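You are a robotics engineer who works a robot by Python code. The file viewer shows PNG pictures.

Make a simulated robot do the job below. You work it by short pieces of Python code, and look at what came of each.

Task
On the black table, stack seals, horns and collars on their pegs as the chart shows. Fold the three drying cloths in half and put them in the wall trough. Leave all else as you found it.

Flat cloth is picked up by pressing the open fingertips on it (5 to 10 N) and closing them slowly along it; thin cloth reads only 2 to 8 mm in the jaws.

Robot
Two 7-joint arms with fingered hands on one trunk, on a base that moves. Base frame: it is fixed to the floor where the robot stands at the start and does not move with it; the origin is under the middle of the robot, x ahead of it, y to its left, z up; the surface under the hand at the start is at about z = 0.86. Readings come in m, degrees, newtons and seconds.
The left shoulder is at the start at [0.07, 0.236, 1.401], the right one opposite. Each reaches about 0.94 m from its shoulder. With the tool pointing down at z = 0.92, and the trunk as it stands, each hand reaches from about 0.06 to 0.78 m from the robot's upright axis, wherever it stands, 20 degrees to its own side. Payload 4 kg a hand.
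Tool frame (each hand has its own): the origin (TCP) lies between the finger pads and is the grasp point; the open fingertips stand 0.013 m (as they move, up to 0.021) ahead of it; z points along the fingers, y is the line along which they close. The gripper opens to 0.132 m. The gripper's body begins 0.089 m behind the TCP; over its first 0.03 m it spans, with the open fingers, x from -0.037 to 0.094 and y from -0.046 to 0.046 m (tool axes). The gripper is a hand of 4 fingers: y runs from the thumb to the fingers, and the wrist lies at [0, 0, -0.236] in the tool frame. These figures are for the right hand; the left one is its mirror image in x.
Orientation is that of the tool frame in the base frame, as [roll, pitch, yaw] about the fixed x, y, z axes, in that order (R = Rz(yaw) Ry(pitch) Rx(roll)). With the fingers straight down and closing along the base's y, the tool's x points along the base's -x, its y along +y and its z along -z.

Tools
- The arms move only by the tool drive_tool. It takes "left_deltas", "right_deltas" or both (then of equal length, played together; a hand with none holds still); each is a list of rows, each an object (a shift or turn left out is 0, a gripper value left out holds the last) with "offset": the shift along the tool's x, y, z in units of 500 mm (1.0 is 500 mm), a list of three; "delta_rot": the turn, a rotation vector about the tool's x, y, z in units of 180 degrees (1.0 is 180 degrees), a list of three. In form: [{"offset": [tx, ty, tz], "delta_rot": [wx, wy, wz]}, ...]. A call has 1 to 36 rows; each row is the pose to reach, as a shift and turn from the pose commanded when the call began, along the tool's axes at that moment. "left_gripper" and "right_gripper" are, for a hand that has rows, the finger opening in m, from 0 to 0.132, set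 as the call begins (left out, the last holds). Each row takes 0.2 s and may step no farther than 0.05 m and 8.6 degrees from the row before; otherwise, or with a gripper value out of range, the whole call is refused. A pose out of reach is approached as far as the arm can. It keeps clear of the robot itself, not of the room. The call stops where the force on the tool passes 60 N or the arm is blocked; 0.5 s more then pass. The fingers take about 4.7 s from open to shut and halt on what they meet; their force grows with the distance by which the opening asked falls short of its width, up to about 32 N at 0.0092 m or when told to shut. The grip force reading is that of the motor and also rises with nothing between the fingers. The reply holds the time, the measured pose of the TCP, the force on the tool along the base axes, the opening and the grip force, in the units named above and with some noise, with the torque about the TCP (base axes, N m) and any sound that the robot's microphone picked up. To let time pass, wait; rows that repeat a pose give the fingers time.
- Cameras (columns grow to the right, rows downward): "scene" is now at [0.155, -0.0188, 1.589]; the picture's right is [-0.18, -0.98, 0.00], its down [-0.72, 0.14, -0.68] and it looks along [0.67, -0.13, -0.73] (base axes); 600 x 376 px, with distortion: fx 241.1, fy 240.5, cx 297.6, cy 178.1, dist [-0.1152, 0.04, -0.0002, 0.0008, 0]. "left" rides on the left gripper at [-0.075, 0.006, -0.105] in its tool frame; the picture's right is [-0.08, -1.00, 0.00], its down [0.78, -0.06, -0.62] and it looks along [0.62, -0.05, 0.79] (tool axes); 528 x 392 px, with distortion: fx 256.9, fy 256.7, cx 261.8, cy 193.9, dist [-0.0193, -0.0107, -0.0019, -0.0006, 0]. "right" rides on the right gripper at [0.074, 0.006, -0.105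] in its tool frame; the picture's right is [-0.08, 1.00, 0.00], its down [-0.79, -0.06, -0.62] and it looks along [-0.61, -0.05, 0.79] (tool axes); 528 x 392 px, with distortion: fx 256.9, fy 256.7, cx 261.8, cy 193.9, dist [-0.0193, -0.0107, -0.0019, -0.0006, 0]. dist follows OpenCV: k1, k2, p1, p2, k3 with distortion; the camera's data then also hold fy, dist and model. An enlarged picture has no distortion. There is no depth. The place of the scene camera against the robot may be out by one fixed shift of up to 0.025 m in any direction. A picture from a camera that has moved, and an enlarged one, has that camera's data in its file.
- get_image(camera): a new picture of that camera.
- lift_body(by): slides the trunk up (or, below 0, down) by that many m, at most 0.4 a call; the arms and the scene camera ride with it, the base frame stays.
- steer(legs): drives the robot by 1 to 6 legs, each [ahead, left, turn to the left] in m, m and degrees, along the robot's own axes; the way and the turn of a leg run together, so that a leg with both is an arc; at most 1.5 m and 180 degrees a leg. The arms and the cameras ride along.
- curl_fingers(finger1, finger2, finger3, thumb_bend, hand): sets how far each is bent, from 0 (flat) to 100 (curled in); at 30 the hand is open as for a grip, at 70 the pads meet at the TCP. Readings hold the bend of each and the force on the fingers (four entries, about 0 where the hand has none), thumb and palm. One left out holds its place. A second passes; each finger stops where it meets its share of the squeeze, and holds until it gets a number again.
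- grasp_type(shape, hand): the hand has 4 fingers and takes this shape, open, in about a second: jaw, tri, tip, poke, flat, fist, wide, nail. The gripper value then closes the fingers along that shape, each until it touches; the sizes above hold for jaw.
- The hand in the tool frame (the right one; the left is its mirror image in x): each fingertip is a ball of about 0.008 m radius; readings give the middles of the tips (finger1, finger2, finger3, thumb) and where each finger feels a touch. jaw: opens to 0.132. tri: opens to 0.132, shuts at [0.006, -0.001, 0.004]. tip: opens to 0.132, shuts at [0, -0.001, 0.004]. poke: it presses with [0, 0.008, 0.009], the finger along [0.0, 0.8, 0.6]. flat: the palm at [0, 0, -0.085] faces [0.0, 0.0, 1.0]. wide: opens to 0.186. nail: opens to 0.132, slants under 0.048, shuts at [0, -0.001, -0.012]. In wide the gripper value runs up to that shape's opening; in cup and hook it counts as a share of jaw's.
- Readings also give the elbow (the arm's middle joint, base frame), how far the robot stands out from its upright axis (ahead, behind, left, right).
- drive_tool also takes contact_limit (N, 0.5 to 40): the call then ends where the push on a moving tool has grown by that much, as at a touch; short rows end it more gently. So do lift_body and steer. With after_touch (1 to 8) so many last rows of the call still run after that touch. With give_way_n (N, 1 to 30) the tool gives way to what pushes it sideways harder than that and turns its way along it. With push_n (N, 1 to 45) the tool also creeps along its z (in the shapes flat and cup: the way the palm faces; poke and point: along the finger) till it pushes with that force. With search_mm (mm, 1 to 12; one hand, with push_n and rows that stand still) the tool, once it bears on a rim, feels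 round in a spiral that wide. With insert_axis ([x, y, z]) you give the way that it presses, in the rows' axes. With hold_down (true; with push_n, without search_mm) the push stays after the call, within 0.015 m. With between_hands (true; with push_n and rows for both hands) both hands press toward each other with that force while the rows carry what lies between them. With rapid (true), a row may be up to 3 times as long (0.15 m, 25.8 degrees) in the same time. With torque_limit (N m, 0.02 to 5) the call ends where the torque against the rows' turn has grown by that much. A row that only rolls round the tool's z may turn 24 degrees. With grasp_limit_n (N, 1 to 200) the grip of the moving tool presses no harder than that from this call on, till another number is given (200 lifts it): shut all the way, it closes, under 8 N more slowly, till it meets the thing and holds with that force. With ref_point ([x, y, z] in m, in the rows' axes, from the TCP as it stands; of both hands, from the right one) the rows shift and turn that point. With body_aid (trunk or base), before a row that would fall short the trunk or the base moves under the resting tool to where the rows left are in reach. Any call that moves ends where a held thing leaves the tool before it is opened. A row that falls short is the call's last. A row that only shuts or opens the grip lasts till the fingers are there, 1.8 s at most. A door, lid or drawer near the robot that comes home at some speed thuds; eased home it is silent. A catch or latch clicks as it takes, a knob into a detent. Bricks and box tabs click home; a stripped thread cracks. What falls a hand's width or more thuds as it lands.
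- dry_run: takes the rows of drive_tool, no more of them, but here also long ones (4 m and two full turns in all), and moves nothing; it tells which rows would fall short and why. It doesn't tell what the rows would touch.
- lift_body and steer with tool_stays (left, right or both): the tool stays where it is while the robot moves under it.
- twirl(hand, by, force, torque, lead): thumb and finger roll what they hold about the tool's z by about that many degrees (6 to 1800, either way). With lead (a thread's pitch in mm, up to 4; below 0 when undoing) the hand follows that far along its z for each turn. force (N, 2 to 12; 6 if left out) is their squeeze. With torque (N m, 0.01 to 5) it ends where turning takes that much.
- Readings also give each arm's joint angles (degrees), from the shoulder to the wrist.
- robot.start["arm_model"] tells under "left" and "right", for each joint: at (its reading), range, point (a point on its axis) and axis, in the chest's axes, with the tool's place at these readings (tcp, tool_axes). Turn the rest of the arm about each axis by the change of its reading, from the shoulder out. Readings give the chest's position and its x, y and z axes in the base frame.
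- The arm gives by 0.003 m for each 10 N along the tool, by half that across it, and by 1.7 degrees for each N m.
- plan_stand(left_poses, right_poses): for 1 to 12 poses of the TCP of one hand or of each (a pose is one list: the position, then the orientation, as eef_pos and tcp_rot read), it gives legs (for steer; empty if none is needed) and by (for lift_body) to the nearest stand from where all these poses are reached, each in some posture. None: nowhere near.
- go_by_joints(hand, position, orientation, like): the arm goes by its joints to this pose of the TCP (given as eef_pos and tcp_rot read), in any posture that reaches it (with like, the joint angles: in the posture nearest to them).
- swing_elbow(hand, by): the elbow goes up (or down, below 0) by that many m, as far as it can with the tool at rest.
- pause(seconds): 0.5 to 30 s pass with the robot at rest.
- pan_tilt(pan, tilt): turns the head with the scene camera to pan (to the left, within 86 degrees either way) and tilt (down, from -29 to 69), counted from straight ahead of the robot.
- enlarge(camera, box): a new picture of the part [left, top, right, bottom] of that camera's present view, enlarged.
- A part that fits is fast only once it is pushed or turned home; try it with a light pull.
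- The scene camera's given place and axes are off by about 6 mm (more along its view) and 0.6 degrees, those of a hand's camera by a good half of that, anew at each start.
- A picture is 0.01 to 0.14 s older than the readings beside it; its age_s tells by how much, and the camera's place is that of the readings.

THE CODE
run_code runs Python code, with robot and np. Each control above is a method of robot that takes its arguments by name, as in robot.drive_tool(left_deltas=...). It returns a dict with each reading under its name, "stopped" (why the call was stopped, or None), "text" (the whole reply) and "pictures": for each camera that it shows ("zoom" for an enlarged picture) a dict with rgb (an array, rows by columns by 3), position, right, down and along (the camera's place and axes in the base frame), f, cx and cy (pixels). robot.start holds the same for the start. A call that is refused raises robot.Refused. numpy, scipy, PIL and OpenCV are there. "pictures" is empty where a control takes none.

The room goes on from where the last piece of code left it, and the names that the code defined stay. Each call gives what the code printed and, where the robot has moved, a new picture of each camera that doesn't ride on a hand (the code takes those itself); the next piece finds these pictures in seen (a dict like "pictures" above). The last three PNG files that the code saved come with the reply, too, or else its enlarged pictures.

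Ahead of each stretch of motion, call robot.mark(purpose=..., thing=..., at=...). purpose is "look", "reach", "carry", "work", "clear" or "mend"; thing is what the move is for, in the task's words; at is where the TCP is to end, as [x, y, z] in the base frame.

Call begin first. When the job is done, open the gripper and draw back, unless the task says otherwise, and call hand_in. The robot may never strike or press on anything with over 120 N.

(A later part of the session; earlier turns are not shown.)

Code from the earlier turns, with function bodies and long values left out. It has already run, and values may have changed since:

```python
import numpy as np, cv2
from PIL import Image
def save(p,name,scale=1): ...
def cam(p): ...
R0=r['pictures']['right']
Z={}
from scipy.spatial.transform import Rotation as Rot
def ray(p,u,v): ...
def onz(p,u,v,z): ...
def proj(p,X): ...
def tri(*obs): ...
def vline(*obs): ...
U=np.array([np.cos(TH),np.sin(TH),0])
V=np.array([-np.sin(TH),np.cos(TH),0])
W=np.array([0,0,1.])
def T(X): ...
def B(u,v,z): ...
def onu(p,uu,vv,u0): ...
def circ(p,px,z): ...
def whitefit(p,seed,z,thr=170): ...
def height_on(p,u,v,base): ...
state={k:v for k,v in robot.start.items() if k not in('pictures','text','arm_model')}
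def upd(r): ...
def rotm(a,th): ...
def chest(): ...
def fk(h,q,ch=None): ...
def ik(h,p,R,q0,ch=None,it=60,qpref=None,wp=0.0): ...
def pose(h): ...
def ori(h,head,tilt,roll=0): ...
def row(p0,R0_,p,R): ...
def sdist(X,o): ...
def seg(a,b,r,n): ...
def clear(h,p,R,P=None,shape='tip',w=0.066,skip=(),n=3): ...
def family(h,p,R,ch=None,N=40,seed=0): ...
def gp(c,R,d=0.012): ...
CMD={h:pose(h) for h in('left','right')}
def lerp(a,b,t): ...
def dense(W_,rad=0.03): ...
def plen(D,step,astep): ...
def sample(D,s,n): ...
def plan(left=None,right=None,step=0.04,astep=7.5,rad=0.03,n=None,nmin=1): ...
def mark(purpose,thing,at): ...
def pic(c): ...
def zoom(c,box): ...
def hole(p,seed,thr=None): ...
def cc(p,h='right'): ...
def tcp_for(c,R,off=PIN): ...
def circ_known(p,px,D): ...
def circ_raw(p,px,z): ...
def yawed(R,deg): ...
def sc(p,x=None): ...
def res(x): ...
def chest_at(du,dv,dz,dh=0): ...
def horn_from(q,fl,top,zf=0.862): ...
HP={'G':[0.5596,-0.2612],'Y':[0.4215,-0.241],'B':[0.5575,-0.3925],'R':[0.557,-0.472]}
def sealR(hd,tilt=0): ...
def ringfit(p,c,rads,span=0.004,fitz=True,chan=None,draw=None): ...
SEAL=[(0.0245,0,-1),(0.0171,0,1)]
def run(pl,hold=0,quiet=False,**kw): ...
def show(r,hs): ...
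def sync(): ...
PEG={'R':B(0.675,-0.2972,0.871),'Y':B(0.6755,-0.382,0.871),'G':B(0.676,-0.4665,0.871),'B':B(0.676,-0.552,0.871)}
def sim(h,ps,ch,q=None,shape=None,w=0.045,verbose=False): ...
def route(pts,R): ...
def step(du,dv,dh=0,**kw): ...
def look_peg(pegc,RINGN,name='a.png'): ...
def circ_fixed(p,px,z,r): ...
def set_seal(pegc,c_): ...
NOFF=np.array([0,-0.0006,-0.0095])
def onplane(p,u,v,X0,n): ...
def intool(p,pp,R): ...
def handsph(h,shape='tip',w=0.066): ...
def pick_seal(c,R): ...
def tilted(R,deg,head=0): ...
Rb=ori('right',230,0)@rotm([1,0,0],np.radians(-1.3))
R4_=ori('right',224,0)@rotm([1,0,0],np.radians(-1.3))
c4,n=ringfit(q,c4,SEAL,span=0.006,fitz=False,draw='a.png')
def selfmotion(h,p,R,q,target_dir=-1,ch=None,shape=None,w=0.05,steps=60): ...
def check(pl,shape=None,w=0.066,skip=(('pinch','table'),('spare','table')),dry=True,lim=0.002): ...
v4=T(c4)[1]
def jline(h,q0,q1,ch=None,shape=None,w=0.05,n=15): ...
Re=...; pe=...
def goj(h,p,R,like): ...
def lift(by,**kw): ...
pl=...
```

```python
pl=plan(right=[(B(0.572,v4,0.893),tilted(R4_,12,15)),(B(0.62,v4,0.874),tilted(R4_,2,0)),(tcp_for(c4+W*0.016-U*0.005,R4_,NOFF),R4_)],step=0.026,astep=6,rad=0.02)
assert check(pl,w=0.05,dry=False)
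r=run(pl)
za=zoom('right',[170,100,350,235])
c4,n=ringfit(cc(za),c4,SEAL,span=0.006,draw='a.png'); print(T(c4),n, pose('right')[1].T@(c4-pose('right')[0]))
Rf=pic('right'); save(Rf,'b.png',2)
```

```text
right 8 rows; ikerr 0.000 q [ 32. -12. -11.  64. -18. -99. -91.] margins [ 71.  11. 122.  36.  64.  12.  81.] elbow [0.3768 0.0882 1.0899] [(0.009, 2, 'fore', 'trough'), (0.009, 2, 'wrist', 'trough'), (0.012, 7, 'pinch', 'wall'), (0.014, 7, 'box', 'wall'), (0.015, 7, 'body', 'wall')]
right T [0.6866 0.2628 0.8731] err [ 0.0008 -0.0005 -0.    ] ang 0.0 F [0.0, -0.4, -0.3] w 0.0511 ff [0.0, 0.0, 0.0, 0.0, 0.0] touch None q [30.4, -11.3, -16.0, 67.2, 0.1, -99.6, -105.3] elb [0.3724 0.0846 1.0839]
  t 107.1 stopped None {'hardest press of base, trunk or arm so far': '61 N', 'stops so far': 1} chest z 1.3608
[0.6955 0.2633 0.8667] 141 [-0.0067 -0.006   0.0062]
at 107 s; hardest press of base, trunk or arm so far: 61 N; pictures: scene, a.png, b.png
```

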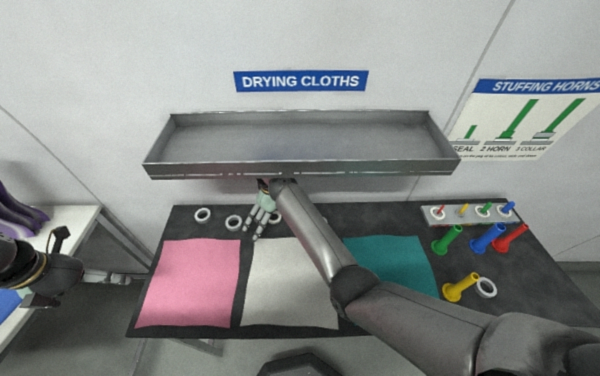

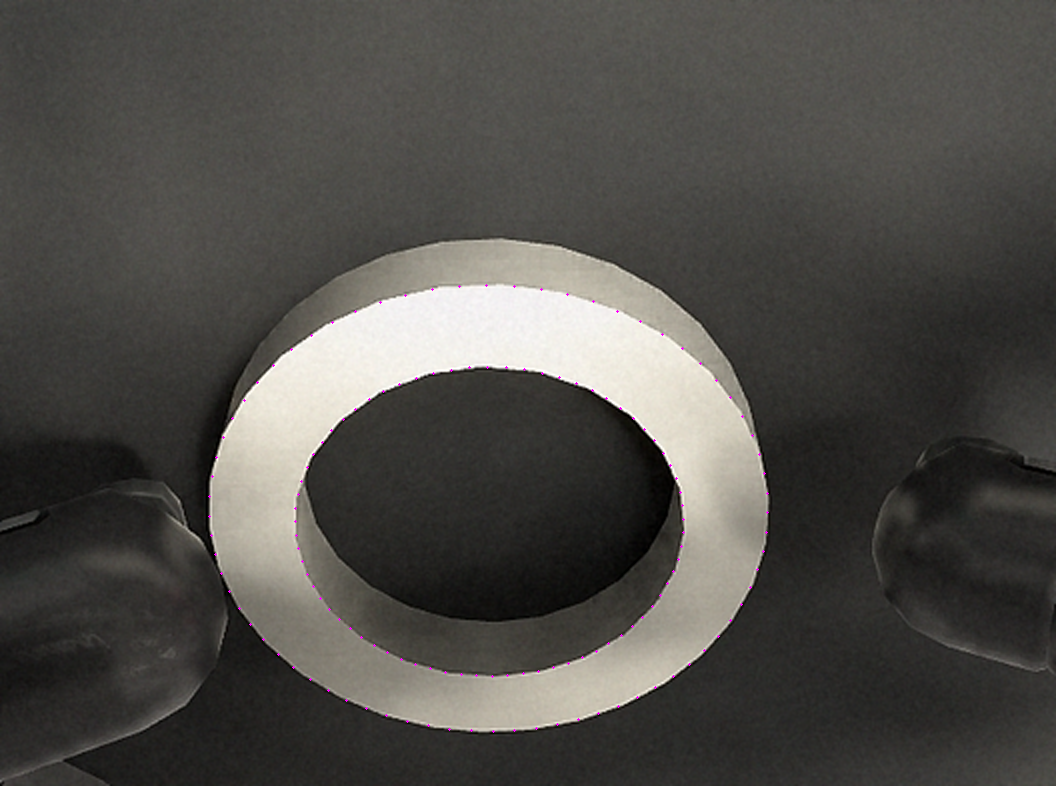

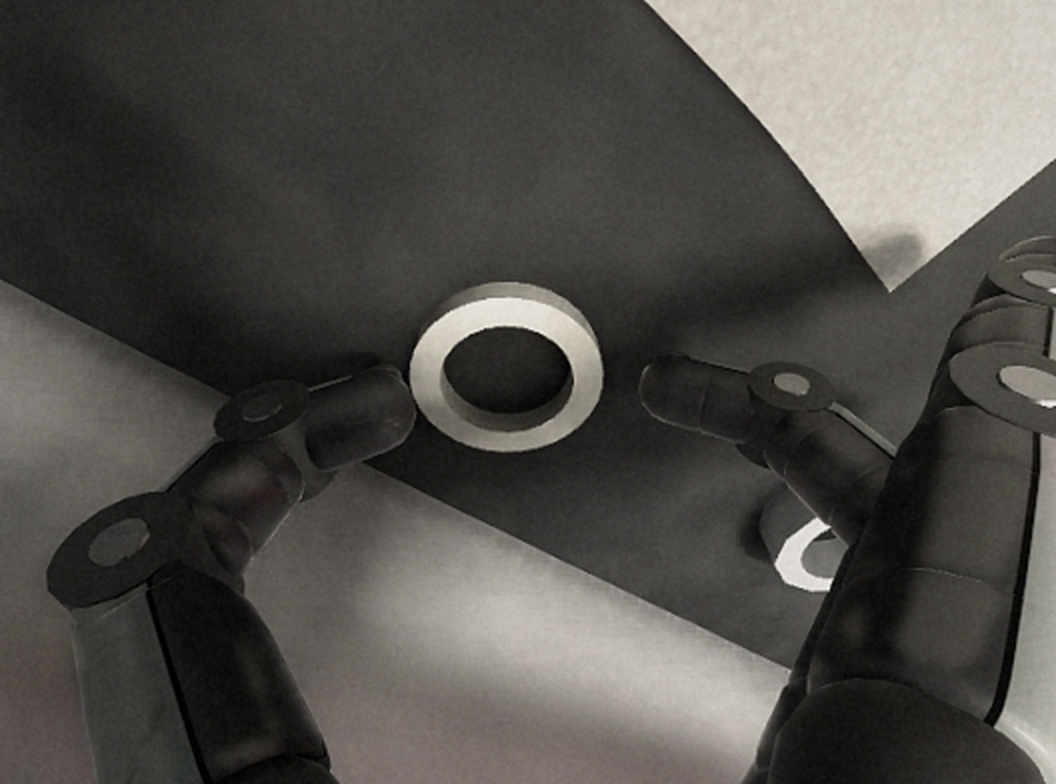

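```python
e=[T(onz(cc(Rf),u/2,v/2,0.858))[0] for u,v in [(0,278),(400,478),(790,670)]]; print(e)
assert min(e)>0.748
R4_=ori('right',222,0)@rotm([1,0,0],np.radians(-1.3))
p=tcp_for(c4,R4_,NOFF)
r=run({'right':[(p+W*0.015,R4_)]},quiet=True) if False else None
RINGN=pick_seal(c4,R4_)
```

```text
[np.float64(0.7520006366491565), np.float64(0.7523197351579555), np.float64(0.7565758836506715)]
right T [0.6958 0.2638 0.8575] err [ 0.0009 -0.0001  0.0093] ang 0.3 F [0.9, -0.4, 1.0] w 0.0511 ff [0.0, 0.0, 0.1, 0.0, 1.2] touch [None, None, None, [0.0003, -0.0302, 0.0001]] q [32.1, -11.5, -15.6, 62.1, 0.5, -96.2, -104.1] elb [0.3799 0.0869 1.09  ]
  t 109.3 stopped stopped in row 7 (right hand): the force on the tool changed by as much as was asked; the commanded pose now lies on the row's line, as far along as the tool got {'hardest press of base, trunk or arm so far': '61 N', 'stops so far': 1} chest z 1.3607
right T [0.6962 0.264  0.8563] err [ 0.0004  0.0002 -0.0012] ang 0.3 F [-1.8, -3.9, 12.2] w 0.0502 ff [0.0, 1.4, 0.1, 0.0, 11.1] touch [None, [0.0002, 0.0302, -0.001], None, [-0.0001, -0.0301, -0.0016]] q [32.4, -11.5, -15.8, 61.3, 0.5, -95.6, -103.8] elb [0.3812 0.0869 1.091 ]
  t 110.5 stopped None {'hardest press of base, trunk or arm so far': '61 N', 'stops so far': 1} chest z 1.3608
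right T [0.6963 0.2649 0.855 ] err [ 0.0001  0.0009 -0.0013] ang 1.0 F [-2.4, -2.0, 10.8] w 0.0451 ff [0.4, 3.3, 2.3, 0.0, 9.5] touch [None, [0.0005, 0.0217, -0.0105], [-0.0229, 0.095, -0.0003], [-0.0009, -0.03, -0.0061]] q [32.3, -11.8, -14.7, 61.0, 0.1, -95.3, -104.3] elb [0.3809 0.088  1.0911]
  t 112.2 stopped None {'hardest press of base, trunk or arm so far': '61 N', 'stops so far': 1} chest z 1.3607
[[0.0235, 0.0967, -0.0084], [-0.0003, 0.0281, -0.0107], [-0.0225, 0.0947, -0.0066], [0.0011, -0.0338, -0.0127]]
right T [0.6955 0.2648 0.8754] err [-0.0008 -0.0001 -0.0056] ang 0.4 F [-0.2, -0.3, -0.1] w 0.0454 ff [0.0, 3.8, 0.0, 0.0, 3.6] touch [None, [0.0005, 0.0218, -0.0109], None, [0.0003, -0.0255, -0.0099]] q [32.0, -11.7, -15.4, 64.9, -0.1, -98.8, -103.6] elb [0.3801 0.0869 1.0901]
  t 113.9 stopped None {'hardest press of base, trunk or arm so far': '61 N', 'stops so far': 1} chest z 1.3606
[0.6961 0.2627 0.8867] 132 [ 0.0009 -0.0016 -0.0113]
at 114 s; hardest press of base, trunk or arm so far: 61 N; pictures: scene, a.png
```

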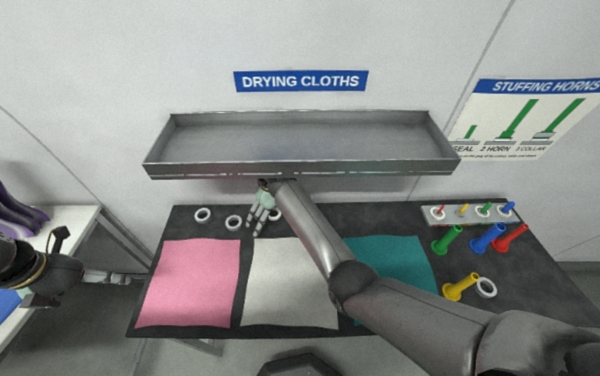

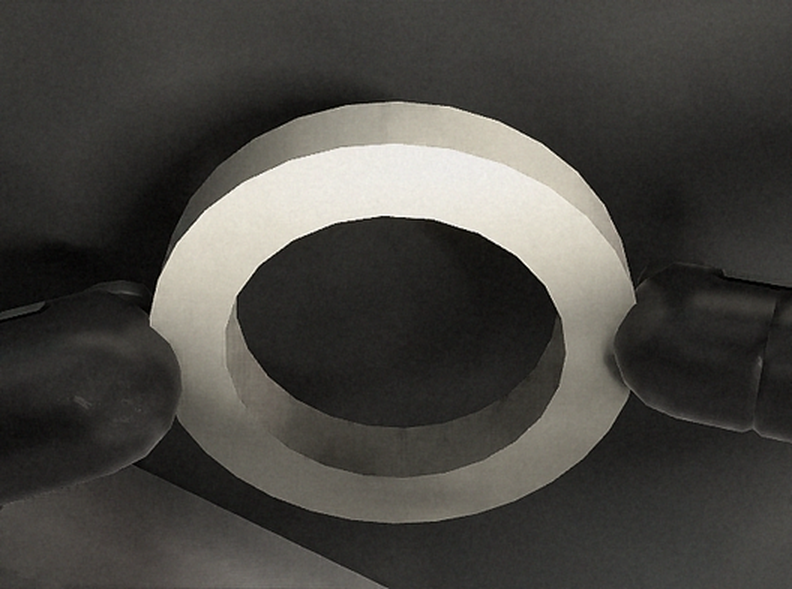

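```python
p,R=CMD['right']
PEG['Y']=B(0.674,-0.3815,0.871); cY=PEG['Y']+W*0.009
pl=plan(right=[(B(0.615,0.262,0.876),tilted(R,2)),(B(0.575,0.258,0.893),tilted(R,12,10)),(B(0.565,0.245,0.93),tilted(R,20,10))],step=0.03,astep=6,rad=0.02)
assert check(pl,w=0.045)
mark('carry','seal',tcp_for(cY,Rb,RINGN))
r=run(pl)
r=step(-0.045,-0.225)
Rb=ori('right',230,0)@rotm([1,0,0],np.radians(-1.3))
way=[(B(0.555,-0.12,1.0),tilted(R,25)),(B(0.595,-0.275,1.04),tilted(R,28,-5)),(B(0.678,-0.372,1.015),tilted(Rb,15,-15)),(tcp_for(cY+W*0.075,Rb,RINGN),tilted(Rb,2,-15)),(tcp_for(cY+W*0.020,Rb,RINGN),Rb)]
pl=plan(right=way,step=0.032,astep=6,rad=0.02); print(check(pl,w=0.045))
Z['k3']=zoom('scene',[350,180,470,305]); q=sc(Z['k3'])
im=Z['k3']['rgb'].copy()
for X in [PEG[k]+W*0.055 for k in 'RYGB']+[B(*HP[k],0.979) for k in 'BRGY']:
    x=proj(q,X)[0]; cv2.circle(im,(int(round(x[0])),int(round(x[1]))),1,(255,0,255),-1)
Image.fromarray(im).resize((1200,754),Image.LANCZOS).save('b.png')
```

```text
right 7 rows; ikerr 0.000 q [   9.    7.  -37.  113.    2. -100.  -87.] margins [ 75.  12. 110.  31.  82.  12.  69.] elbow [ 0.2713 -0.0293  1.0227] [(0.008, 3, 'fore', 'trough'), (0.009, 3, 'wrist', 'trough'), (0.021, 0, 'box', 'wall'), (0.022, 0, 'pinch', 'wall'), (0.023, 0, 'body', 'wall')]
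['every row is in reach']
right T [0.5649 0.2453 0.9302] err [-0.0001  0.0003  0.0002] ang 0.3 F [0.0, -0.2, -0.3] w 0.0454 ff [0.0, 3.8, 0.0, 0.0, 3.7] touch [None, [0.0006, 0.0219, -0.0109], None, [0.0002, -0.0254, -0.0096]] q [9.9, 7.6, -39.3, 113.7, 4.7, -100.7, -87.5] elb [ 0.2769 -0.0346  1.023 ]
  t 115.7 stopped None {'hardest press of base, trunk or arm so far': '61 N', 'stops so far': 1} chest z 1.3605
left T [0.3775 0.4331 1.0104] err [-0.0442 -0.2256  0.0001] ang 0.1 F [0.0, -0.1, 0.3] w 0.1318 ff [0.1, 0.0, 0.0, 0.0, 0.0] touch None q [116.7, 80.7, -127.3, 125.7, -73.0, -8.4, -137.2] elb [0.0956 0.5641 1.3799]
right T [0.5211 0.0196 0.9303] err [-0.0438 -0.2257  0.0001] ang 0.2 F [0.3, 0.0, -0.6] w 0.0454 ff [0.1, 3.8, 0.1, 0.1, 3.8] touch [None, [0.0006, 0.0219, -0.0114], None, [-0.0003, -0.0262, -0.0103]] q [9.9, 7.5, -39.1, 113.7, 4.7, -100.9, -87.7] elb [ 0.2328 -0.2607  1.023 ]
  t 118.0 stopped None {'hardest press of base, trunk or arm so far': '61 N', 'stops so far': 1} chest z 1.3606
base [ 0.0373 -0.0268  0.    ] 0.2
right 20 rows; ikerr 0.000 q [  27.   11.   20.   75.    6. -105. -159.] margins [ 69.  29. 110.  14.  74.   3.  13.] elbow [ 0.3323 -0.2956  1.0717] [(0.011, 12, 'spare', 'hG'), (0.011, 18, 'pinch', 'pY'), (0.015, 7, 'box', 'trough'), (0.021, 18, 'pinch', 'wall'), (0.027, 19, 'body', 'wall')]
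['every row is in reach']
True
at 118 s; hardest press of base, trunk or arm so far: 61 N; pictures: scene, b.png
```

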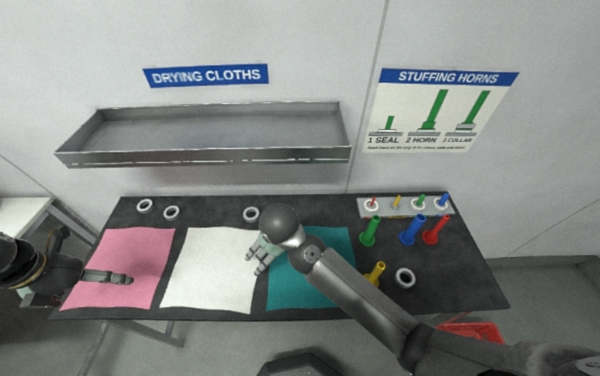

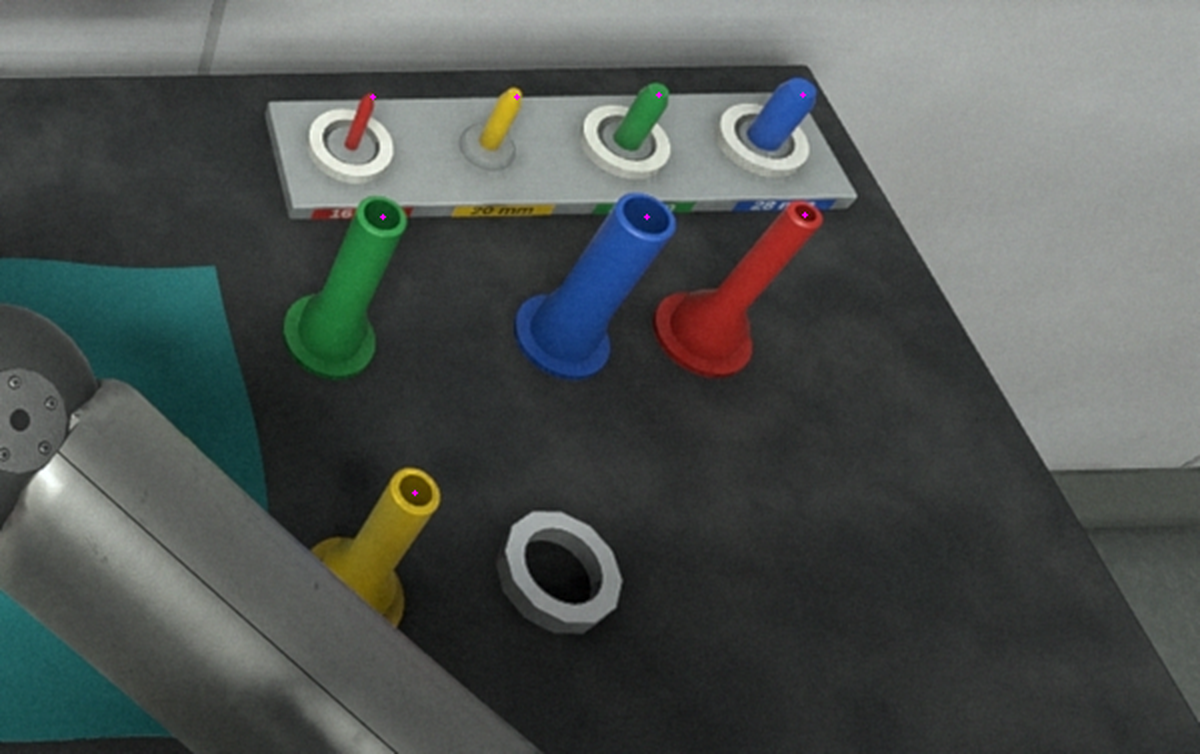

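```python
way=[(B(0.542,-0.12,1.003),tilted(R,26)),(B(0.592,-0.278,1.05),tilted(R,30,-5)),(B(0.678,-0.372,1.02),tilted(Rb,17,-15)),(tcp_for(cY+W*0.075,Rb,RINGN),tilted(Rb,3,-15)),(tcp_for(cY+W*0.020,Rb,RINGN),Rb)]
pl=plan(right=way,step=0.032,astep=6,rad=0.02); assert check(pl,w=0.045)
r=run(pl)
zb,c_=look_peg(PEG['Y'],RINGN)
```

```text
right 20 rows; ikerr 0.000 q [  26.   11.   19.   75.    8. -105. -160.] margins [ 67.  30. 110.  12.  72.   4.  12.] elbow [ 0.3323 -0.2965  1.0719] [(0.011, 18, 'pinch', 'pY'), (0.016, 12, 'spare', 'hG'), (0.021, 19, 'pinch', 'wall'), (0.023, 7, 'box', 'trough'), (0.027, 19, 'body', 'wall')]
['every row is in reach']
right T [ 0.672  -0.3801  0.8883] err [-0.0011 -0.0005 -0.0004] ang 0.2 F [0.1, -0.4, -0.1] w 0.0454 ff [0.0, 3.8, 0.1, 0.1, 3.8] touch [None, [0.0, 0.0222, -0.0113], None, [0.0006, -0.0254, -0.0102]] q [25.7, 10.3, 22.2, 76.9, -0.8, -105.4, -154.1] elb [ 0.3293 -0.2927  1.0672]
  t 123.1 stopped None {'hardest press of base, trunk or arm so far': '61 N', 'stops so far': 1} chest z 1.3608
ring [ 0.6731 -0.3815  0.8991] 95 [ 0.0004 -0.0016 -0.0108]
at 123 s; hardest press of base, trunk or arm so far: 61 N; pictures: scene, a.png
```

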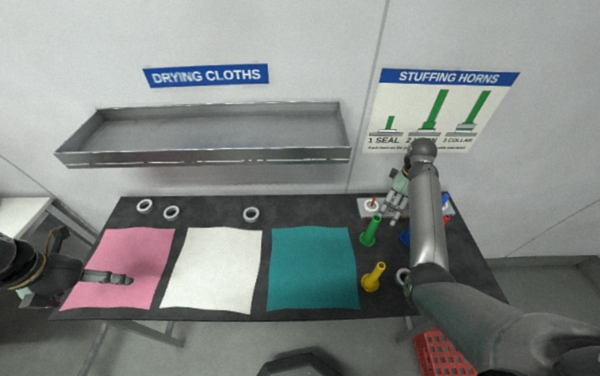

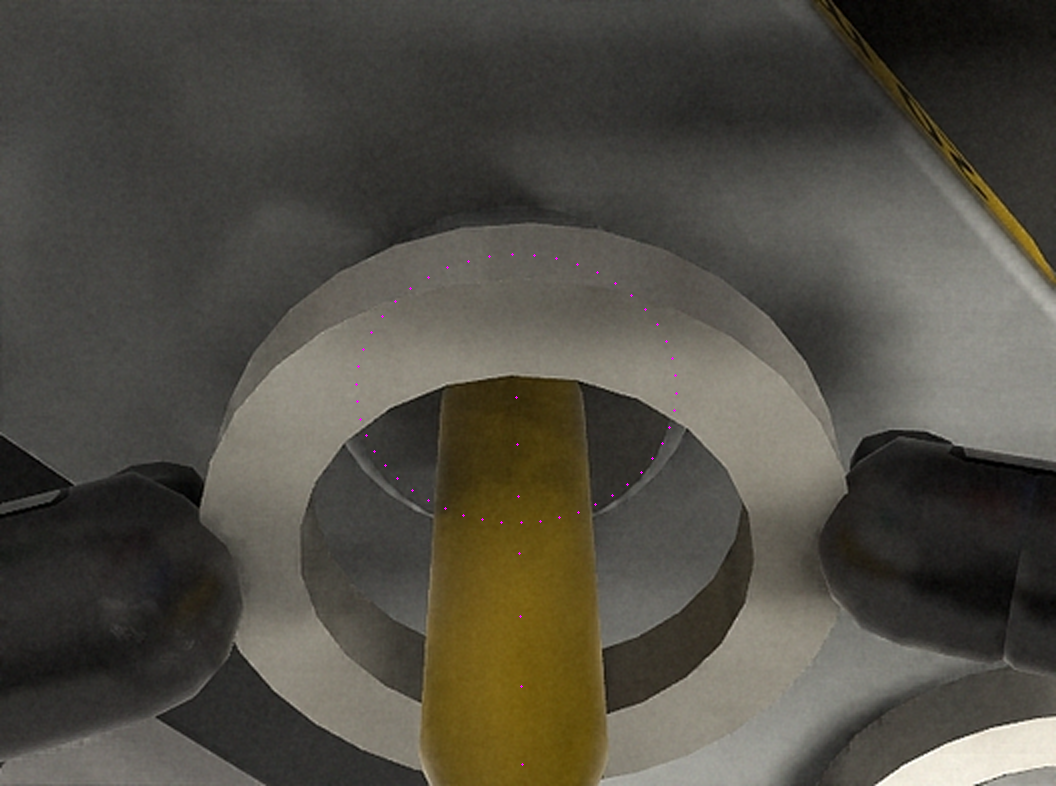

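```python
PEG['Y']=B(0.6745,-0.3816,0.871)
set_seal(PEG['Y'],c_)
def hornR(psi,tilt): return ori('right',180+psi,-tilt)
print(T(hornR(0,30)[:,2]),T(hornR(0,30)[:,0]))
for k in 'YGBR':
    for psi,tilt in [(0,30),(20,30),(30,25),(20,40)]:
        R=hornR(psi,tilt); q=np.array(state['right_joint angles']); out=[]
        for nm,c in [('pick',B(*HP[k],0.962)),('up',B(*HP[k],1.05)),('over',PEG[k]+W*0.17),('seat',PEG[k]+W*0.113)]:
            q2,e,a,P=ik('right',tcp_for(c,R),R,q)
            out.append((nm,round(e,3),np.round(q2[[1,3,4,5,6]]).astype(int).tolist(),clear('right',tcp_for(c,R),R,P,'tip',0.04,skip=('h'+k,),n=1)[0]))
        print(k,psi,tilt,out)
```

```text
right T [ 0.6735 -0.3806  0.8693] err [ 0.0001 -0.0005  0.0071] ang 0.0 F [0.4, 0.2, -0.1] w 0.0456 ff [0.1, 3.9, 0.1, 0.1, 3.9] touch [None, [-0.0003, 0.0227, -0.0105], None, [0.0007, -0.0258, -0.0094]] q [25.5, 10.2, 22.3, 74.1, -1.4, -102.4, -153.7] elb [ 0.3281 -0.293   1.067 ]
  t 124.9 stopped stopped in row 6 (right hand): the force on the tool changed by as much as was asked; the commanded pose now lies on the row's line, as far along as the tool got {'hardest press of base, trunk or arm so far': '61 N', 'stops so far': 1} chest z 1.3607
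ring [ 0.6744 -0.3825  0.8808] 114 [ 0.0009 -0.0016 -0.0115]
[ 0.5   -0.    -0.866] [-0.866  0.    -0.5  ]
Y 0 30 [('pick', np.float64(0.027), [51, 144, 84, -83, -98], (0.086, 'pinch', 'c4')), ('up', np.float64(0.071), [59, 144, 84, -114, -90], (0.128, 'pinch', 'hG')), ('over', np.float64(0.0), [4, 112, 18, -103, -124], (0.061, 'spare', 'wall')), ('seat', np.float64(0.0), [-1, 109, 19, -94, -128], (0.042, 'pinch', 'pY'))]
Y 20 30 [('pick', np.float64(0.02), [9, 144, 84, -96, -172], (0.087, 'pinch', 'c4')), ('up', np.float64(0.068), [-23, 144, 6, -115, -142], (0.12, 'pinch', 'hG')), ('over', np.float64(0.0), [-3, 108, 10, -109, -148], (0.061, 'pinch', 'wall')), ('seat', np.float64(0.0), [-7, 105, 9, -101, -152], (0.042, 'pinch', 'pY'))]
Y 30 25 [('pick', np.float64(0.012), [-23, 144, 23, -104, -162], (0.088, 'pinch', 'c4')), ('up', np.float64(0.064), [-23, 144, 4, -115, -146], (0.117, 'pinch', 'hG')), ('over', np.float64(0.0), [0, 103, 6, -115, -153], (0.058, 'pinch', 'wall')), ('seat', np.float64(0.0), [-3, 100, 5, -107, -156], (0.039, 'spare', 'hG'))]
Y 20 40 [('pick', np.float64(0.033), [-23, 144, 49, -92, -172], (0.088, 'pinch', 'c4')), ('up', np.float64(0.074), [-23, 144, 38, -112, -172], (0.12, 'pinch', 'hG')), ('over', np.float64(0.0), [-12, 112, 10, -104, -161], (0.06, 'pinch', 'wall')), ('seat', np.float64(0.0), [-16, 108, 7, -96, -166], (0.021, 'cam', 'hB'))]
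G 0 30 [('pick', np.float64(0.0), [1, 131, 17, -91, -102], (0.021, 'cam', 'hY')), ('up', np.float64(0.0), [5, 138, 11, -108, -96], (0.053, 'spare', 'brk1')), ('over', np.float64(0.0), [5, 106, 16, -103, -136], (0.062, 'spare', 'wall')), ('seat', np.float64(0.0), [1, 102, 16, -95, -140], (0.042, 'pinch', 'pG'))]
G 20 30 [('pick', np.float64(0.0), [-21, 129, 10, -97, -143], (0.04, 'cam', 'hY')), ('up', np.float64(0.0), [-12, 136, 9, -113, -133], (0.076, 'spare', 'brk1')), ('over', np.float64(0.0), [3, 100, 8, -110, -156], (0.059, 'upper', 'hY')), ('seat', np.float64(0.0), [0, 97, 7, -102, -160], (0.032, 'spare', 'hB'))]
G 30 25 [('pick', np.float64(0.0), [-17, 126, 7, -106, -148], (0.051, 'spare', 'hY')), ('up', np.float64(0.019), [-21, 133, -9, -115, -137], (0.084, 'spare', 'trough')), ('over', np.float64(0.0), [7, 95, 4, -115, -160], (0.058, 'pinch', 'wall')), ('seat', np.float64(0.0), [4, 91, 3, -107, -163], (0.019, 'spare', 'hB'))]
G 20 40 [('pick', np.float64(0.008), [-23, 131, 41, -93, -172], (0.03, 'cam', 'hY')), ('up', np.float64(0.0), [-23, 139, 18, -104, -152], (0.08, 'spare', 'brk1')), ('over', np.float64(0.0), [-3, 103, 7, -106, -167], (0.061, 'pinch', 'wall')), ('seat', np.float64(0.0), [-6, 99, 5, -100, -171], (0.025, 'cam', 'hR'))]
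B 0 30 [('pick', np.float64(0.0), [-14, 126, 17, -96, -140], (0.01, 'spare', 'hG')), ('up', np.float64(0.0), [-3, 133, 16, -111, -130], (0.067, 'spare', 'hG')), ('over', np.float64(0.0), [11, 96, 14, -102, -144], (0.063, 'spare', 'wall')), ('seat', np.float64(0.0), [7, 92, 13, -95, -148], (0.041, 'pinch', 'pB'))]
B 20 30 [('pick', np.float64(0.0), [-17, 122, 10, -106, -166], (0.019, 'spare', 'hG')), ('up', np.float64(0.018), [-18, 129, -8, -115, -151], (0.07, 'pinch', 'hR')), ('over', np.float64(0.0), [12, 89, 6, -109, -162], (0.063, 'pinch', 'wall')), ('seat', np.float64(0.0), [10, 85, 4, -102, -165], (0.037, 'spare', 'hR'))]
B 30 25 [('pick', np.float64(0.0), [-12, 118, 6, -113, -167], (0.026, 'pinch', 'hR')), ('up', np.float64(0.04), [-17, 126, -10, -115, -156], (0.072, 'pinch', 'hR')), ('over', np.float64(0.0), [16, 83, 2, -112, -166], (0.059, 'pinch', 'wall')), ('seat', np.float64(0.0), [14, 79, 1, -106, -168], (0.024, 'spare', 'hR'))]
B 20 40 [('pick', np.float64(0.0), [-23, 122, -38, -106, -163], (0.022, 'pinch', 'hR')), ('up', np.float64(0.003), [-21, 130, 0, -115, -168], (0.071, 'pinch', 'hR')), ('over', np.float64(0.0), [8, 91, 5, -106, -172], (0.062, 'pinch', 'wall')), ('seat', np.float64(0.0), [6, 87, -1, -100, -172], (0.035, 'spare', 'hR'))]
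R 0 30 [('pick', np.float64(0.0), [-10, 119, 15, -100, -153], (0.003, 'spare', 'hB')), ('up', np.float64(0.0), [0, 125, 16, -113, -144], (0.063, 'pinch', 'hB')), ('over', np.float64(0.0), [6, 116, 19, -102, -109], (0.061, 'spare', 'wall')), ('seat', np.float64(0.0), [2, 112, 21, -93, -114], (0.043, 'pinch', 'pR'))]
R 20 30 [('pick', np.float64(0.0), [-8, 113, 6, -109, -172], (0.009, 'spare', 'hB')), ('up', np.float64(0.026), [-9, 121, -8, -115, -159], (0.064, 'pinch', 'hB')), ('over', np.float64(0.0), [-5, 113, 12, -107, -137], (0.061, 'pinch', 'wall')), ('seat', np.float64(0.0), [-10, 110, 11, -98, -142], (0.042, 'spare', 'hG'))]
R 30 25 [('pick', np.float64(0.0), [-4, 109, -1, -114, -172], (0.018, 'spare', 'hB')), ('up', np.float64(0.043), [-3, 117, 11, -115, -172], (0.065, 'pinch', 'hB')), ('over', np.float64(0.0), [-4, 109, 8, -113, -144], (0.057, 'pinch', 'wall')), ('seat', np.float64(0.0), [-7, 105, 8, -105, -147], (0.032, 'spare', 'hG'))]
R 20 40 [('pick', np.float64(0.0), [-11, 113, -23, -109, -172], (0.011, 'spare', 'hB')), ('up', np.float64(0.013), [-11, 121, -4, -115, -172], (0.064, 'pinch', 'hB')), ('over', np.float64(0.0), [-17, 118, 11, -99, -150], (0.06, 'pinch', 'wall')), ('seat', np.float64(0.0), [-23, 113, 9, -91, -157], (0.032, 'spare', 'hG'))]
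at 125 s; hardest press of base, trunk or arm so far: 61 N; pictures: scene, a.png
```

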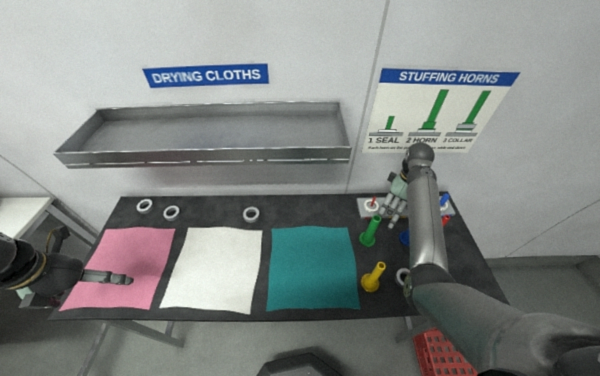

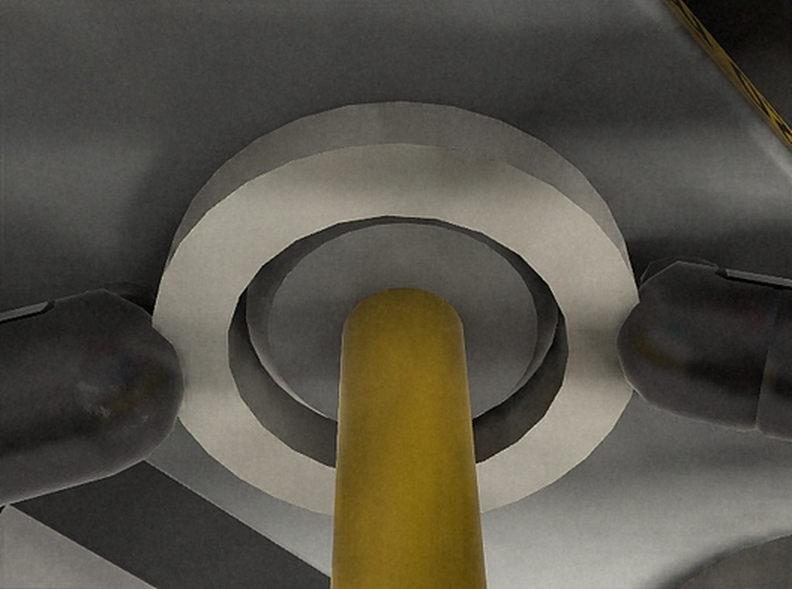

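```python
for du,dv in [(-0.10,-0.04),(-0.13,-0.05),(-0.15,-0.08)]:
    ch=chest_at(du,dv,0); print('stand',du,dv)
    q=np.array([10,0,10,105,0,-100,-130.])
    for k,psi in [('B',8),('G',8),('Y',8),('R',5)]:
        R=hornR(psi,34); out=[]
        for nm,c in [('pick',B(*HP[k],0.962)),('up',B(*HP[k],1.045)),('over',PEG[k]+W*0.175),('seat',PEG[k]+W*0.112)]:
            q,e,a,P=ik('right',tcp_for(c,R),R,q,ch)
            cl=clear('right',tcp_for(c,R),R,P,'tip',0.04,skip=('h'+k,),n=1)[0]
            out.append(f"{nm} e{e:.3f} {np.round(q[[1,3,4,5,6]]).astype(int).tolist()} {cl[0]} {cl[1]}-{cl[2]}")
        print('  ',k,' | '.join(out))
```

```text
stand -0.1 -0.04
   B pick e0.000 [-14, 112, 8, -90, -139] 0.008 spare-hG | up e0.000 [-6, 119, 10, -102, -132] 0.065 pinch-hR | over e0.000 [10, 80, 9, -93, -145] 0.068 pinch-wall | seat e0.000 [8, 76, 7, -85, -148] 0.04 pinch-pB
   G pick e0.000 [-5, 115, 21, -85, -119] 0.016 cam-hY | up e0.000 [5, 121, 25, -100, -112] 0.063 spare-brk1 | over e0.000 [4, 89, 21, -94, -146] 0.067 pinch-wall | seat e0.000 [0, 85, 19, -85, -150] 0.033 cam-hR
   Y pick e0.000 [5, 137, 24, -84, -105] 0.086 pinch-c4 | up e0.003 [54, 144, 84, -104, -99] 0.122 pinch-hG | over e0.000 [6, 88, 69, -95, -172] 0.066 pinch-wall | seat e0.000 [-6, 87, 53, -81, -172] 0.033 cam-hB
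   R pick e0.000 [-6, 105, 44, -92, -172] 0.001 spare-hB | up e0.000 [8, 111, 48, -106, -159] 0.059 pinch-hB | over e0.000 [4, 95, 49, -92, -138] 0.067 pinch-wall | seat e0.000 [-6, 91, 45, -81, -145] 0.038 cam-hG
stand -0.13 -0.05
   B pick e0.000 [-11, 108, 8, -88, -135] 0.008 spare-hG | up e0.000 [-4, 114, 11, -100, -129] 0.065 pinch-hR | over e0.000 [11, 74, 8, -89, -142] 0.068 pinch-wall | seat e0.000 [9, 70, 6, -82, -145] 0.04 pinch-pB
   G pick e0.000 [-4, 109, 23, -84, -119] 0.016 cam-hY | up e0.000 [5, 115, 28, -98, -114] 0.063 spare-brk1 | over e0.000 [5, 83, 21, -90, -144] 0.067 pinch-wall | seat e0.000 [1, 78, 18, -82, -147] 0.033 cam-hR
   Y pick e0.000 [8, 133, 30, -85, -107] 0.086 pinch-c4 | up e0.000 [20, 140, 32, -102, -96] 0.122 pinch-hG | over e0.000 [2, 87, 36, -90, -145] 0.066 pinch-wall | seat e0.000 [-4, 83, 32, -80, -150] 0.033 cam-hB
   R pick e0.000 [-7, 102, 30, -89, -159] 0.001 spare-hB | up e0.000 [4, 108, 35, -102, -151] 0.059 pinch-hB | over e0.000 [1, 89, 37, -88, -130] 0.067 pinch-wall | seat e0.000 [-5, 85, 34, -78, -134] 0.038 cam-hG
stand -0.15 -0.08
   B pick e0.000 [-10, 105, 9, -86, -129] 0.008 spare-hG | up e0.000 [-3, 111, 12, -98, -124] 0.065 pinch-hR | over e0.000 [10, 73, 8, -87, -139] 0.068 pinch-wall | seat e0.000 [8, 68, 6, -79, -141] 0.04 pinch-pB
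   G pick e0.000 [-3, 105, 27, -83, -116] 0.016 cam-hY | up e0.000 [6, 111, 32, -96, -112] 0.063 spare-brk1 | over e0.000 [4, 80, 22, -88, -141] 0.067 pinch-wall | seat e0.000 [1, 76, 19, -79, -144] 0.033 cam-hR
   Y pick e0.000 [15, 128, 39, -86, -102] 0.086 pinch-c4 | up e0.000 [27, 136, 41, -103, -92] 0.122 pinch-hG | over e0.000 [0, 82, 42, -86, -148] 0.066 pinch-wall | seat e0.000 [-6, 78, 37, -77, -152] 0.033 cam-hB
   R pick e0.000 [-7, 100, 37, -87, -160] 0.001 spare-hB | up e0.000 [6, 105, 43, -100, -151] 0.059 pinch-hB | over e0.000 [-1, 83, 44, -85, -134] 0.067 pinch-wall | seat e0.000 [-7, 79, 39, -75, -137] 0.038 cam-hG
at 125 s; hardest press of base, trunk or arm so far: 61 N; pictures: none, as the robot has not moved
```

```python
p,R=CMD['right']
mark('clear','seal',p+W*0.08)
r=run({'right':[(p+W*0.0005,R),(p+W*0.001,R),(p+W*0.002,R)]},right_gripper=0.051)
p,R=CMD['right']
RhB=hornR(20,33)
way=[(np.r_[p[:2],0.95],R),(B(0.68,-0.355,1.03),lerp((p,R),(p,RhB),0.75)[1]),(B(0.68,-0.345,1.04),RhB)]
pl=plan(right=way,step=0.035,astep=7,rad=0.02); pl['right']=[(p+W*0.004,R)]+pl['right']
assert check(pl,w=0.05)
mark('reach','blue horn',B(*HP['B'],0.965))
r=run(pl)
r=step(-0.13,-0.05)
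r=upd(robot.grasp_type(shape='tip',hand='right')); sync()
Rf=pic('right'); save(Rf,'b.png',2)
Z['k4']=zoom('scene',[330,170,450,290]); q=sc(Z['k4'])
im=Z['k4']['rgb'].copy()
for X in [PEG[k]+W*0.055 for k in 'RYGB']+[B(*HP[k],0.979) for k in 'BRGY']:
    x=proj(q,X)[0]; cv2.circle(im,(int(round(x[0])),int(round(x[1]))),1,(255,0,255),-1)
Image.fromarray(im).resize((1200,754),Image.LANCZOS).save('a.png')
```

```text
right T [ 0.6732 -0.3803  0.8714] err [-0.0003  0.0004  0.0001] ang 0.0 F [0.4, -0.3, -0.6] w 0.0478 ff [0.0, 0.0, 0.0, 0.1, 0.1] touch None q [25.5, 10.2, 22.3, 74.5, -1.4, -102.8, -153.6] elb [ 0.3281 -0.293   1.067 ]
  t 126.6 stopped None {'hardest press of base, trunk or arm so far': '61 N', 'stops so far': 1} chest z 1.3607
right 11 rows; ikerr 0.000 q [  26.   -7.   37.  110.   12. -105. -148.] margins [ 92.  16. 110.  34.  72.   2.  19.] elbow [ 0.314  -0.197   1.0601] [(0.014, 0, 'pinch', 'pY'), (0.019, 0, 'pinch', 'wall'), (0.026, 0, 'spare', 'pR'), (0.027, 0, 'body', 'wall'), (0.03, 0, 'spare', 'pY')]
['every row is in reach']
right T [ 0.6803 -0.345   1.0403] err [ 0.0003 -0.      0.0003] ang 0.1 F [0.3, -0.4, -0.2] w 0.0509 ff [0.1, 0.0, 0.0, 0.1, 0.0] touch None q [25.7, -7.0, 36.9, 111.1, 12.0, -105.2, -148.1] elb [ 0.314  -0.197   1.0589]
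  t 129.3 stopped None {'hardest press of base, trunk or arm so far': '61 N', 'stops so far': 1} chest z 1.3609
left T [0.2454 0.3837 1.0105] err [-0.1322 -0.0499  0.0004] ang 0.1 F [-0.4, 0.0, 0.0] w 0.1318 ff [0.0, 0.1, 0.0, 0.1, 0.1] touch None q [116.7, 80.8, -127.3, 125.7, -72.9, -8.4, -137.3] elb [-0.0375  0.5145  1.3799]
right T [ 0.5479 -0.3948  1.0398] err [-0.1324 -0.0498 -0.0005] ang 0.1 F [0.4, -0.6, -0.4] w 0.0509 ff [0.0, 0.0, 0.0, 0.1, 0.1] touch None q [25.7, -6.9, 36.8, 111.0, 12.0, -105.2, -148.1] elb [ 0.1823 -0.2476  1.0592]
  t 131.3 stopped None {'hardest press of base, trunk or arm so far': '61 N', 'stops so far': 1} chest z 1.3607
base [-0.0929 -0.0795  0.    ] 0.2
at 132 s; hardest press of base, trunk or arm so far: 61 N; pictures: scene, b.png, a.png
```

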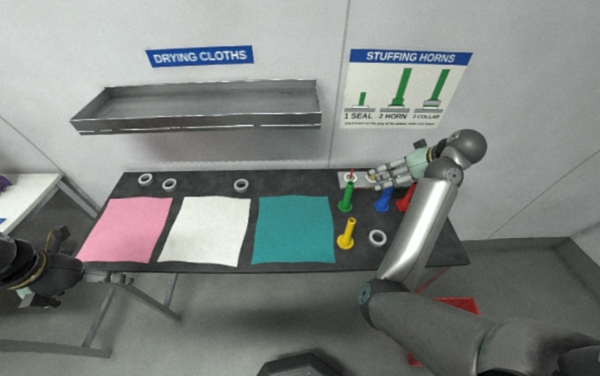

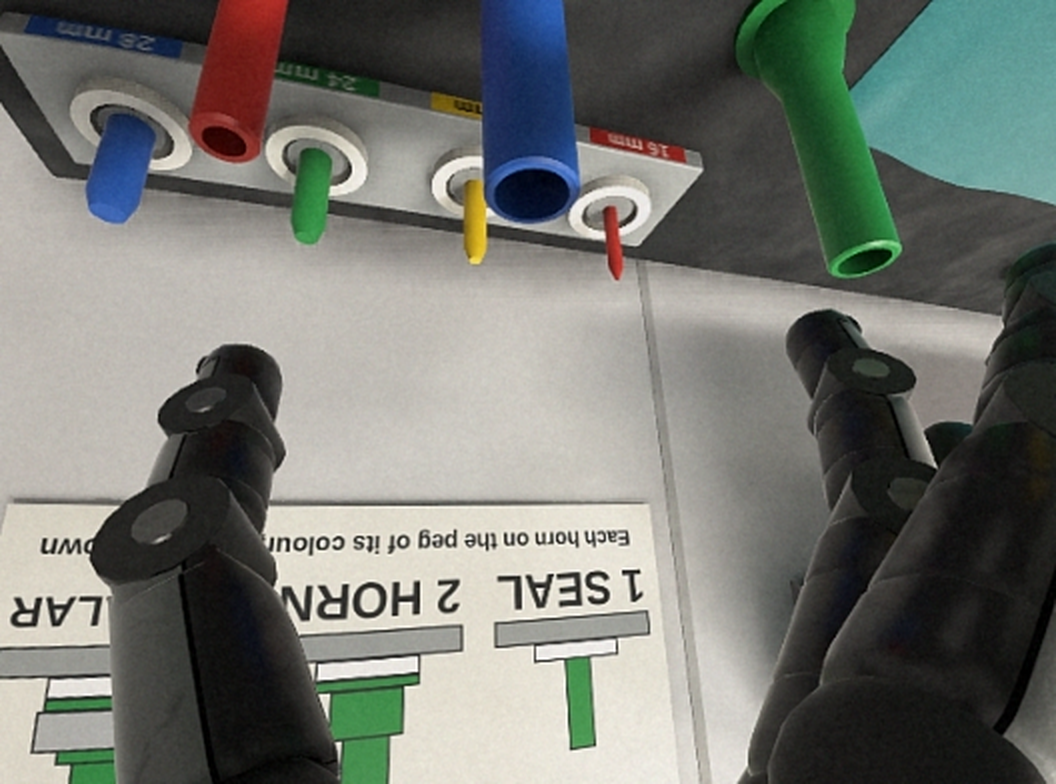

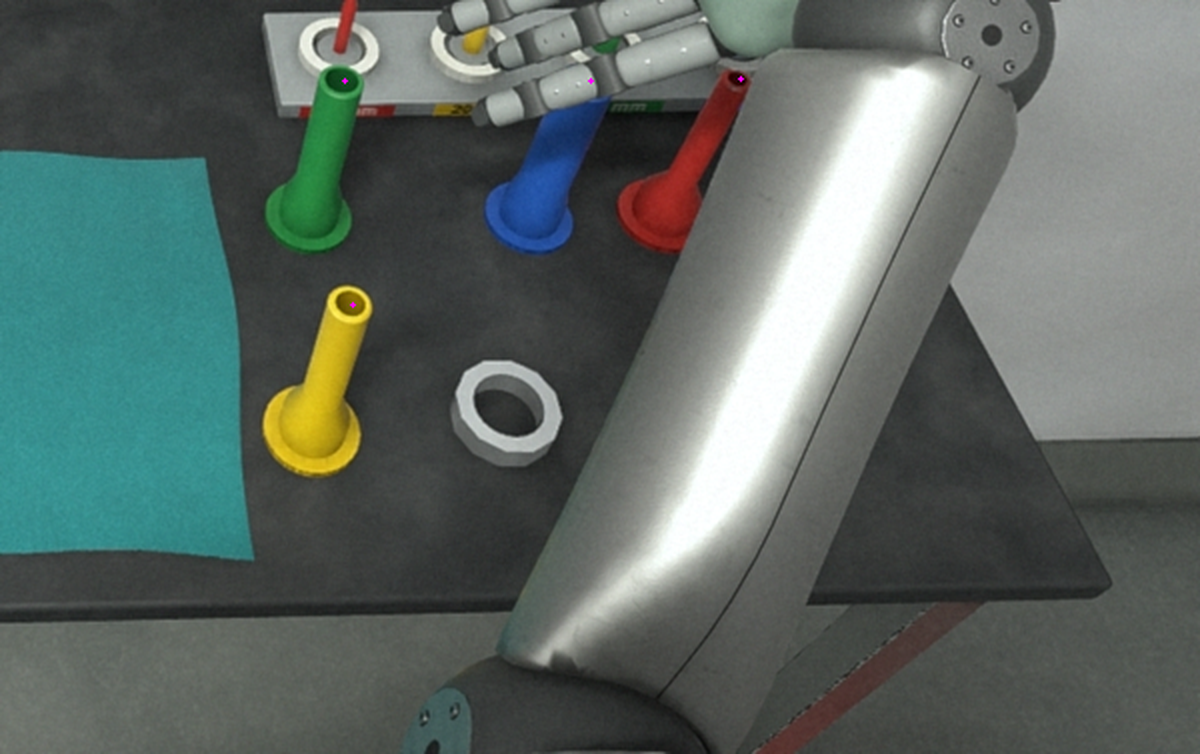

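```python
z1=zoom('right',[90,40,330,150]); save(z1,'a.png',2)
z2=zoom('right',[340,240,460,360]); save(z2,'b.png',1.5)
q=cc(Rf)
for k,(u,v) in {'B':(532,190),'R':(226,139),'G':(866,259)}.items():
    X=onz(q,u/2,v/2,0.9785); print(k,T(X),HP[k],height_on(q,u/2,v/2,B(*HP[k],0.86)))
for k,(u,v) in {'B':(107,213),'G':(307,238),'Y':(477,260),'R':(617,278)}.items():
    print('peg',k,T(onz(q,u/2,v/2,0.926)),T(PEG[k]))
print('seam',T([*vline((q,643/2,265/2),(q,703/2,780/2),(cc(R0),463/2,378/2),(cc(R0),403/2,783/2)),0]))
```

```text
B [ 0.5557 -0.3888  0.9785] [0.5575, -0.3925] (np.float64(0.978093738791228), np.float64(0.004128677482081166))
R [ 0.5555 -0.4694  0.9785] [0.557, -0.472] (np.float64(0.9766279506281216), np.float64(0.0019370634023830738))
G [ 0.5609 -0.2543  0.9785] [0.5596, -0.2612] (np.float64(0.9816387961233357), np.float64(0.0028488582853602477))
peg B [ 0.6725 -0.5514  0.926 ] [ 0.6727 -0.5502  0.871 ]
peg G [ 0.6733 -0.466   0.926 ] [ 0.6738 -0.4655  0.871 ]
peg Y [ 0.6738 -0.3807  0.926 ] [ 0.6745 -0.3816  0.871 ]
peg R [ 0.674  -0.2977  0.926 ] [ 0.675  -0.2972  0.871 ]
seam [ 0.761  -0.2252  0.    ]
at 132 s; hardest press of base, trunk or arm so far: 61 N; pictures: a.png, b.png
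```

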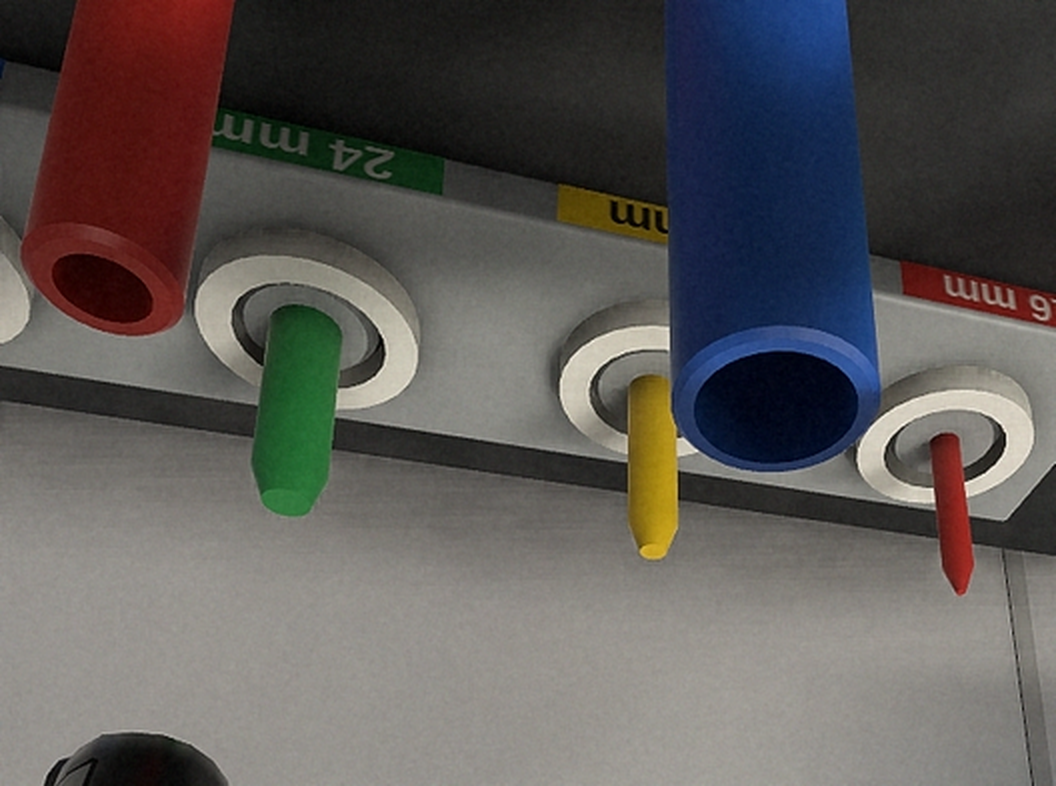

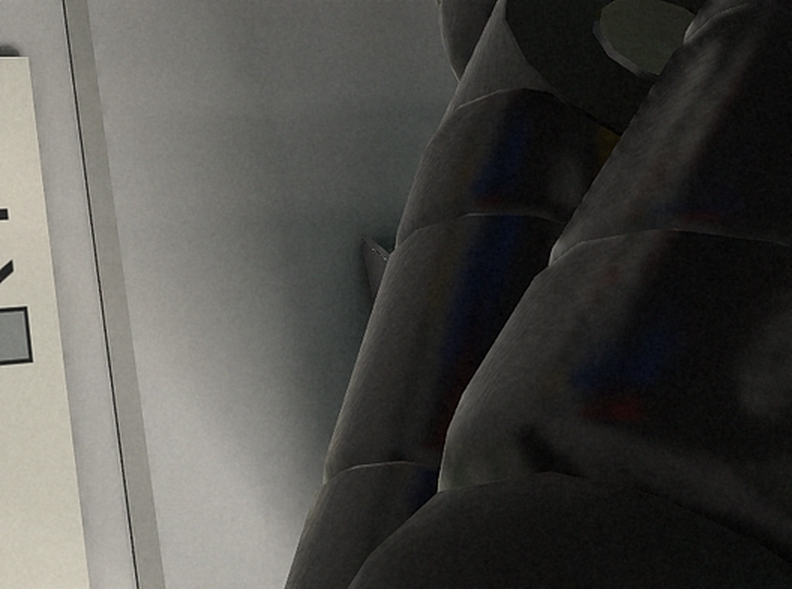

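```python
tipb=onu(cc(z2),363/1.5,237/1.5,0.76); print('bracket tip',T(tipb))
print('slope pt',T(onplane(cc(z2),388/1.5,263/1.5,tipb,V)))
q=cc(z1)
bo=np.array([(776,351),(694,408),(859,403),(777,463)])/2
for z_ in (0.976,0.978,0.980): print(circ(q,bo,z_),circ(q,np.array([(100,254),(51,283),(153,296),(105,324)])/2,z_))
```

```text
bracket tip [ 0.76   -0.1362  1.1014]
slope pt [ 0.7521 -0.1362  1.1086]
(array([ 0.5609, -0.387 ,  0.976 ]), np.float64(0.0231), 0.0) (array([ 0.5597, -0.4711,  0.976 ]), np.float64(0.0113), 0.0002)
(array([ 0.5587, -0.3878,  0.978 ]), np.float64(0.0227), 0.0) (array([ 0.5574, -0.4703,  0.978 ]), np.float64(0.0111), 0.0002)
(array([ 0.5564, -0.3886,  0.98  ]), np.float64(0.0223), 0.0) (array([ 0.5552, -0.4696,  0.98  ]), np.float64(0.0109), 0.0002)
at 132 s; hardest press of base, trunk or arm so far: 61 N; pictures: none, as the robot has not moved
```

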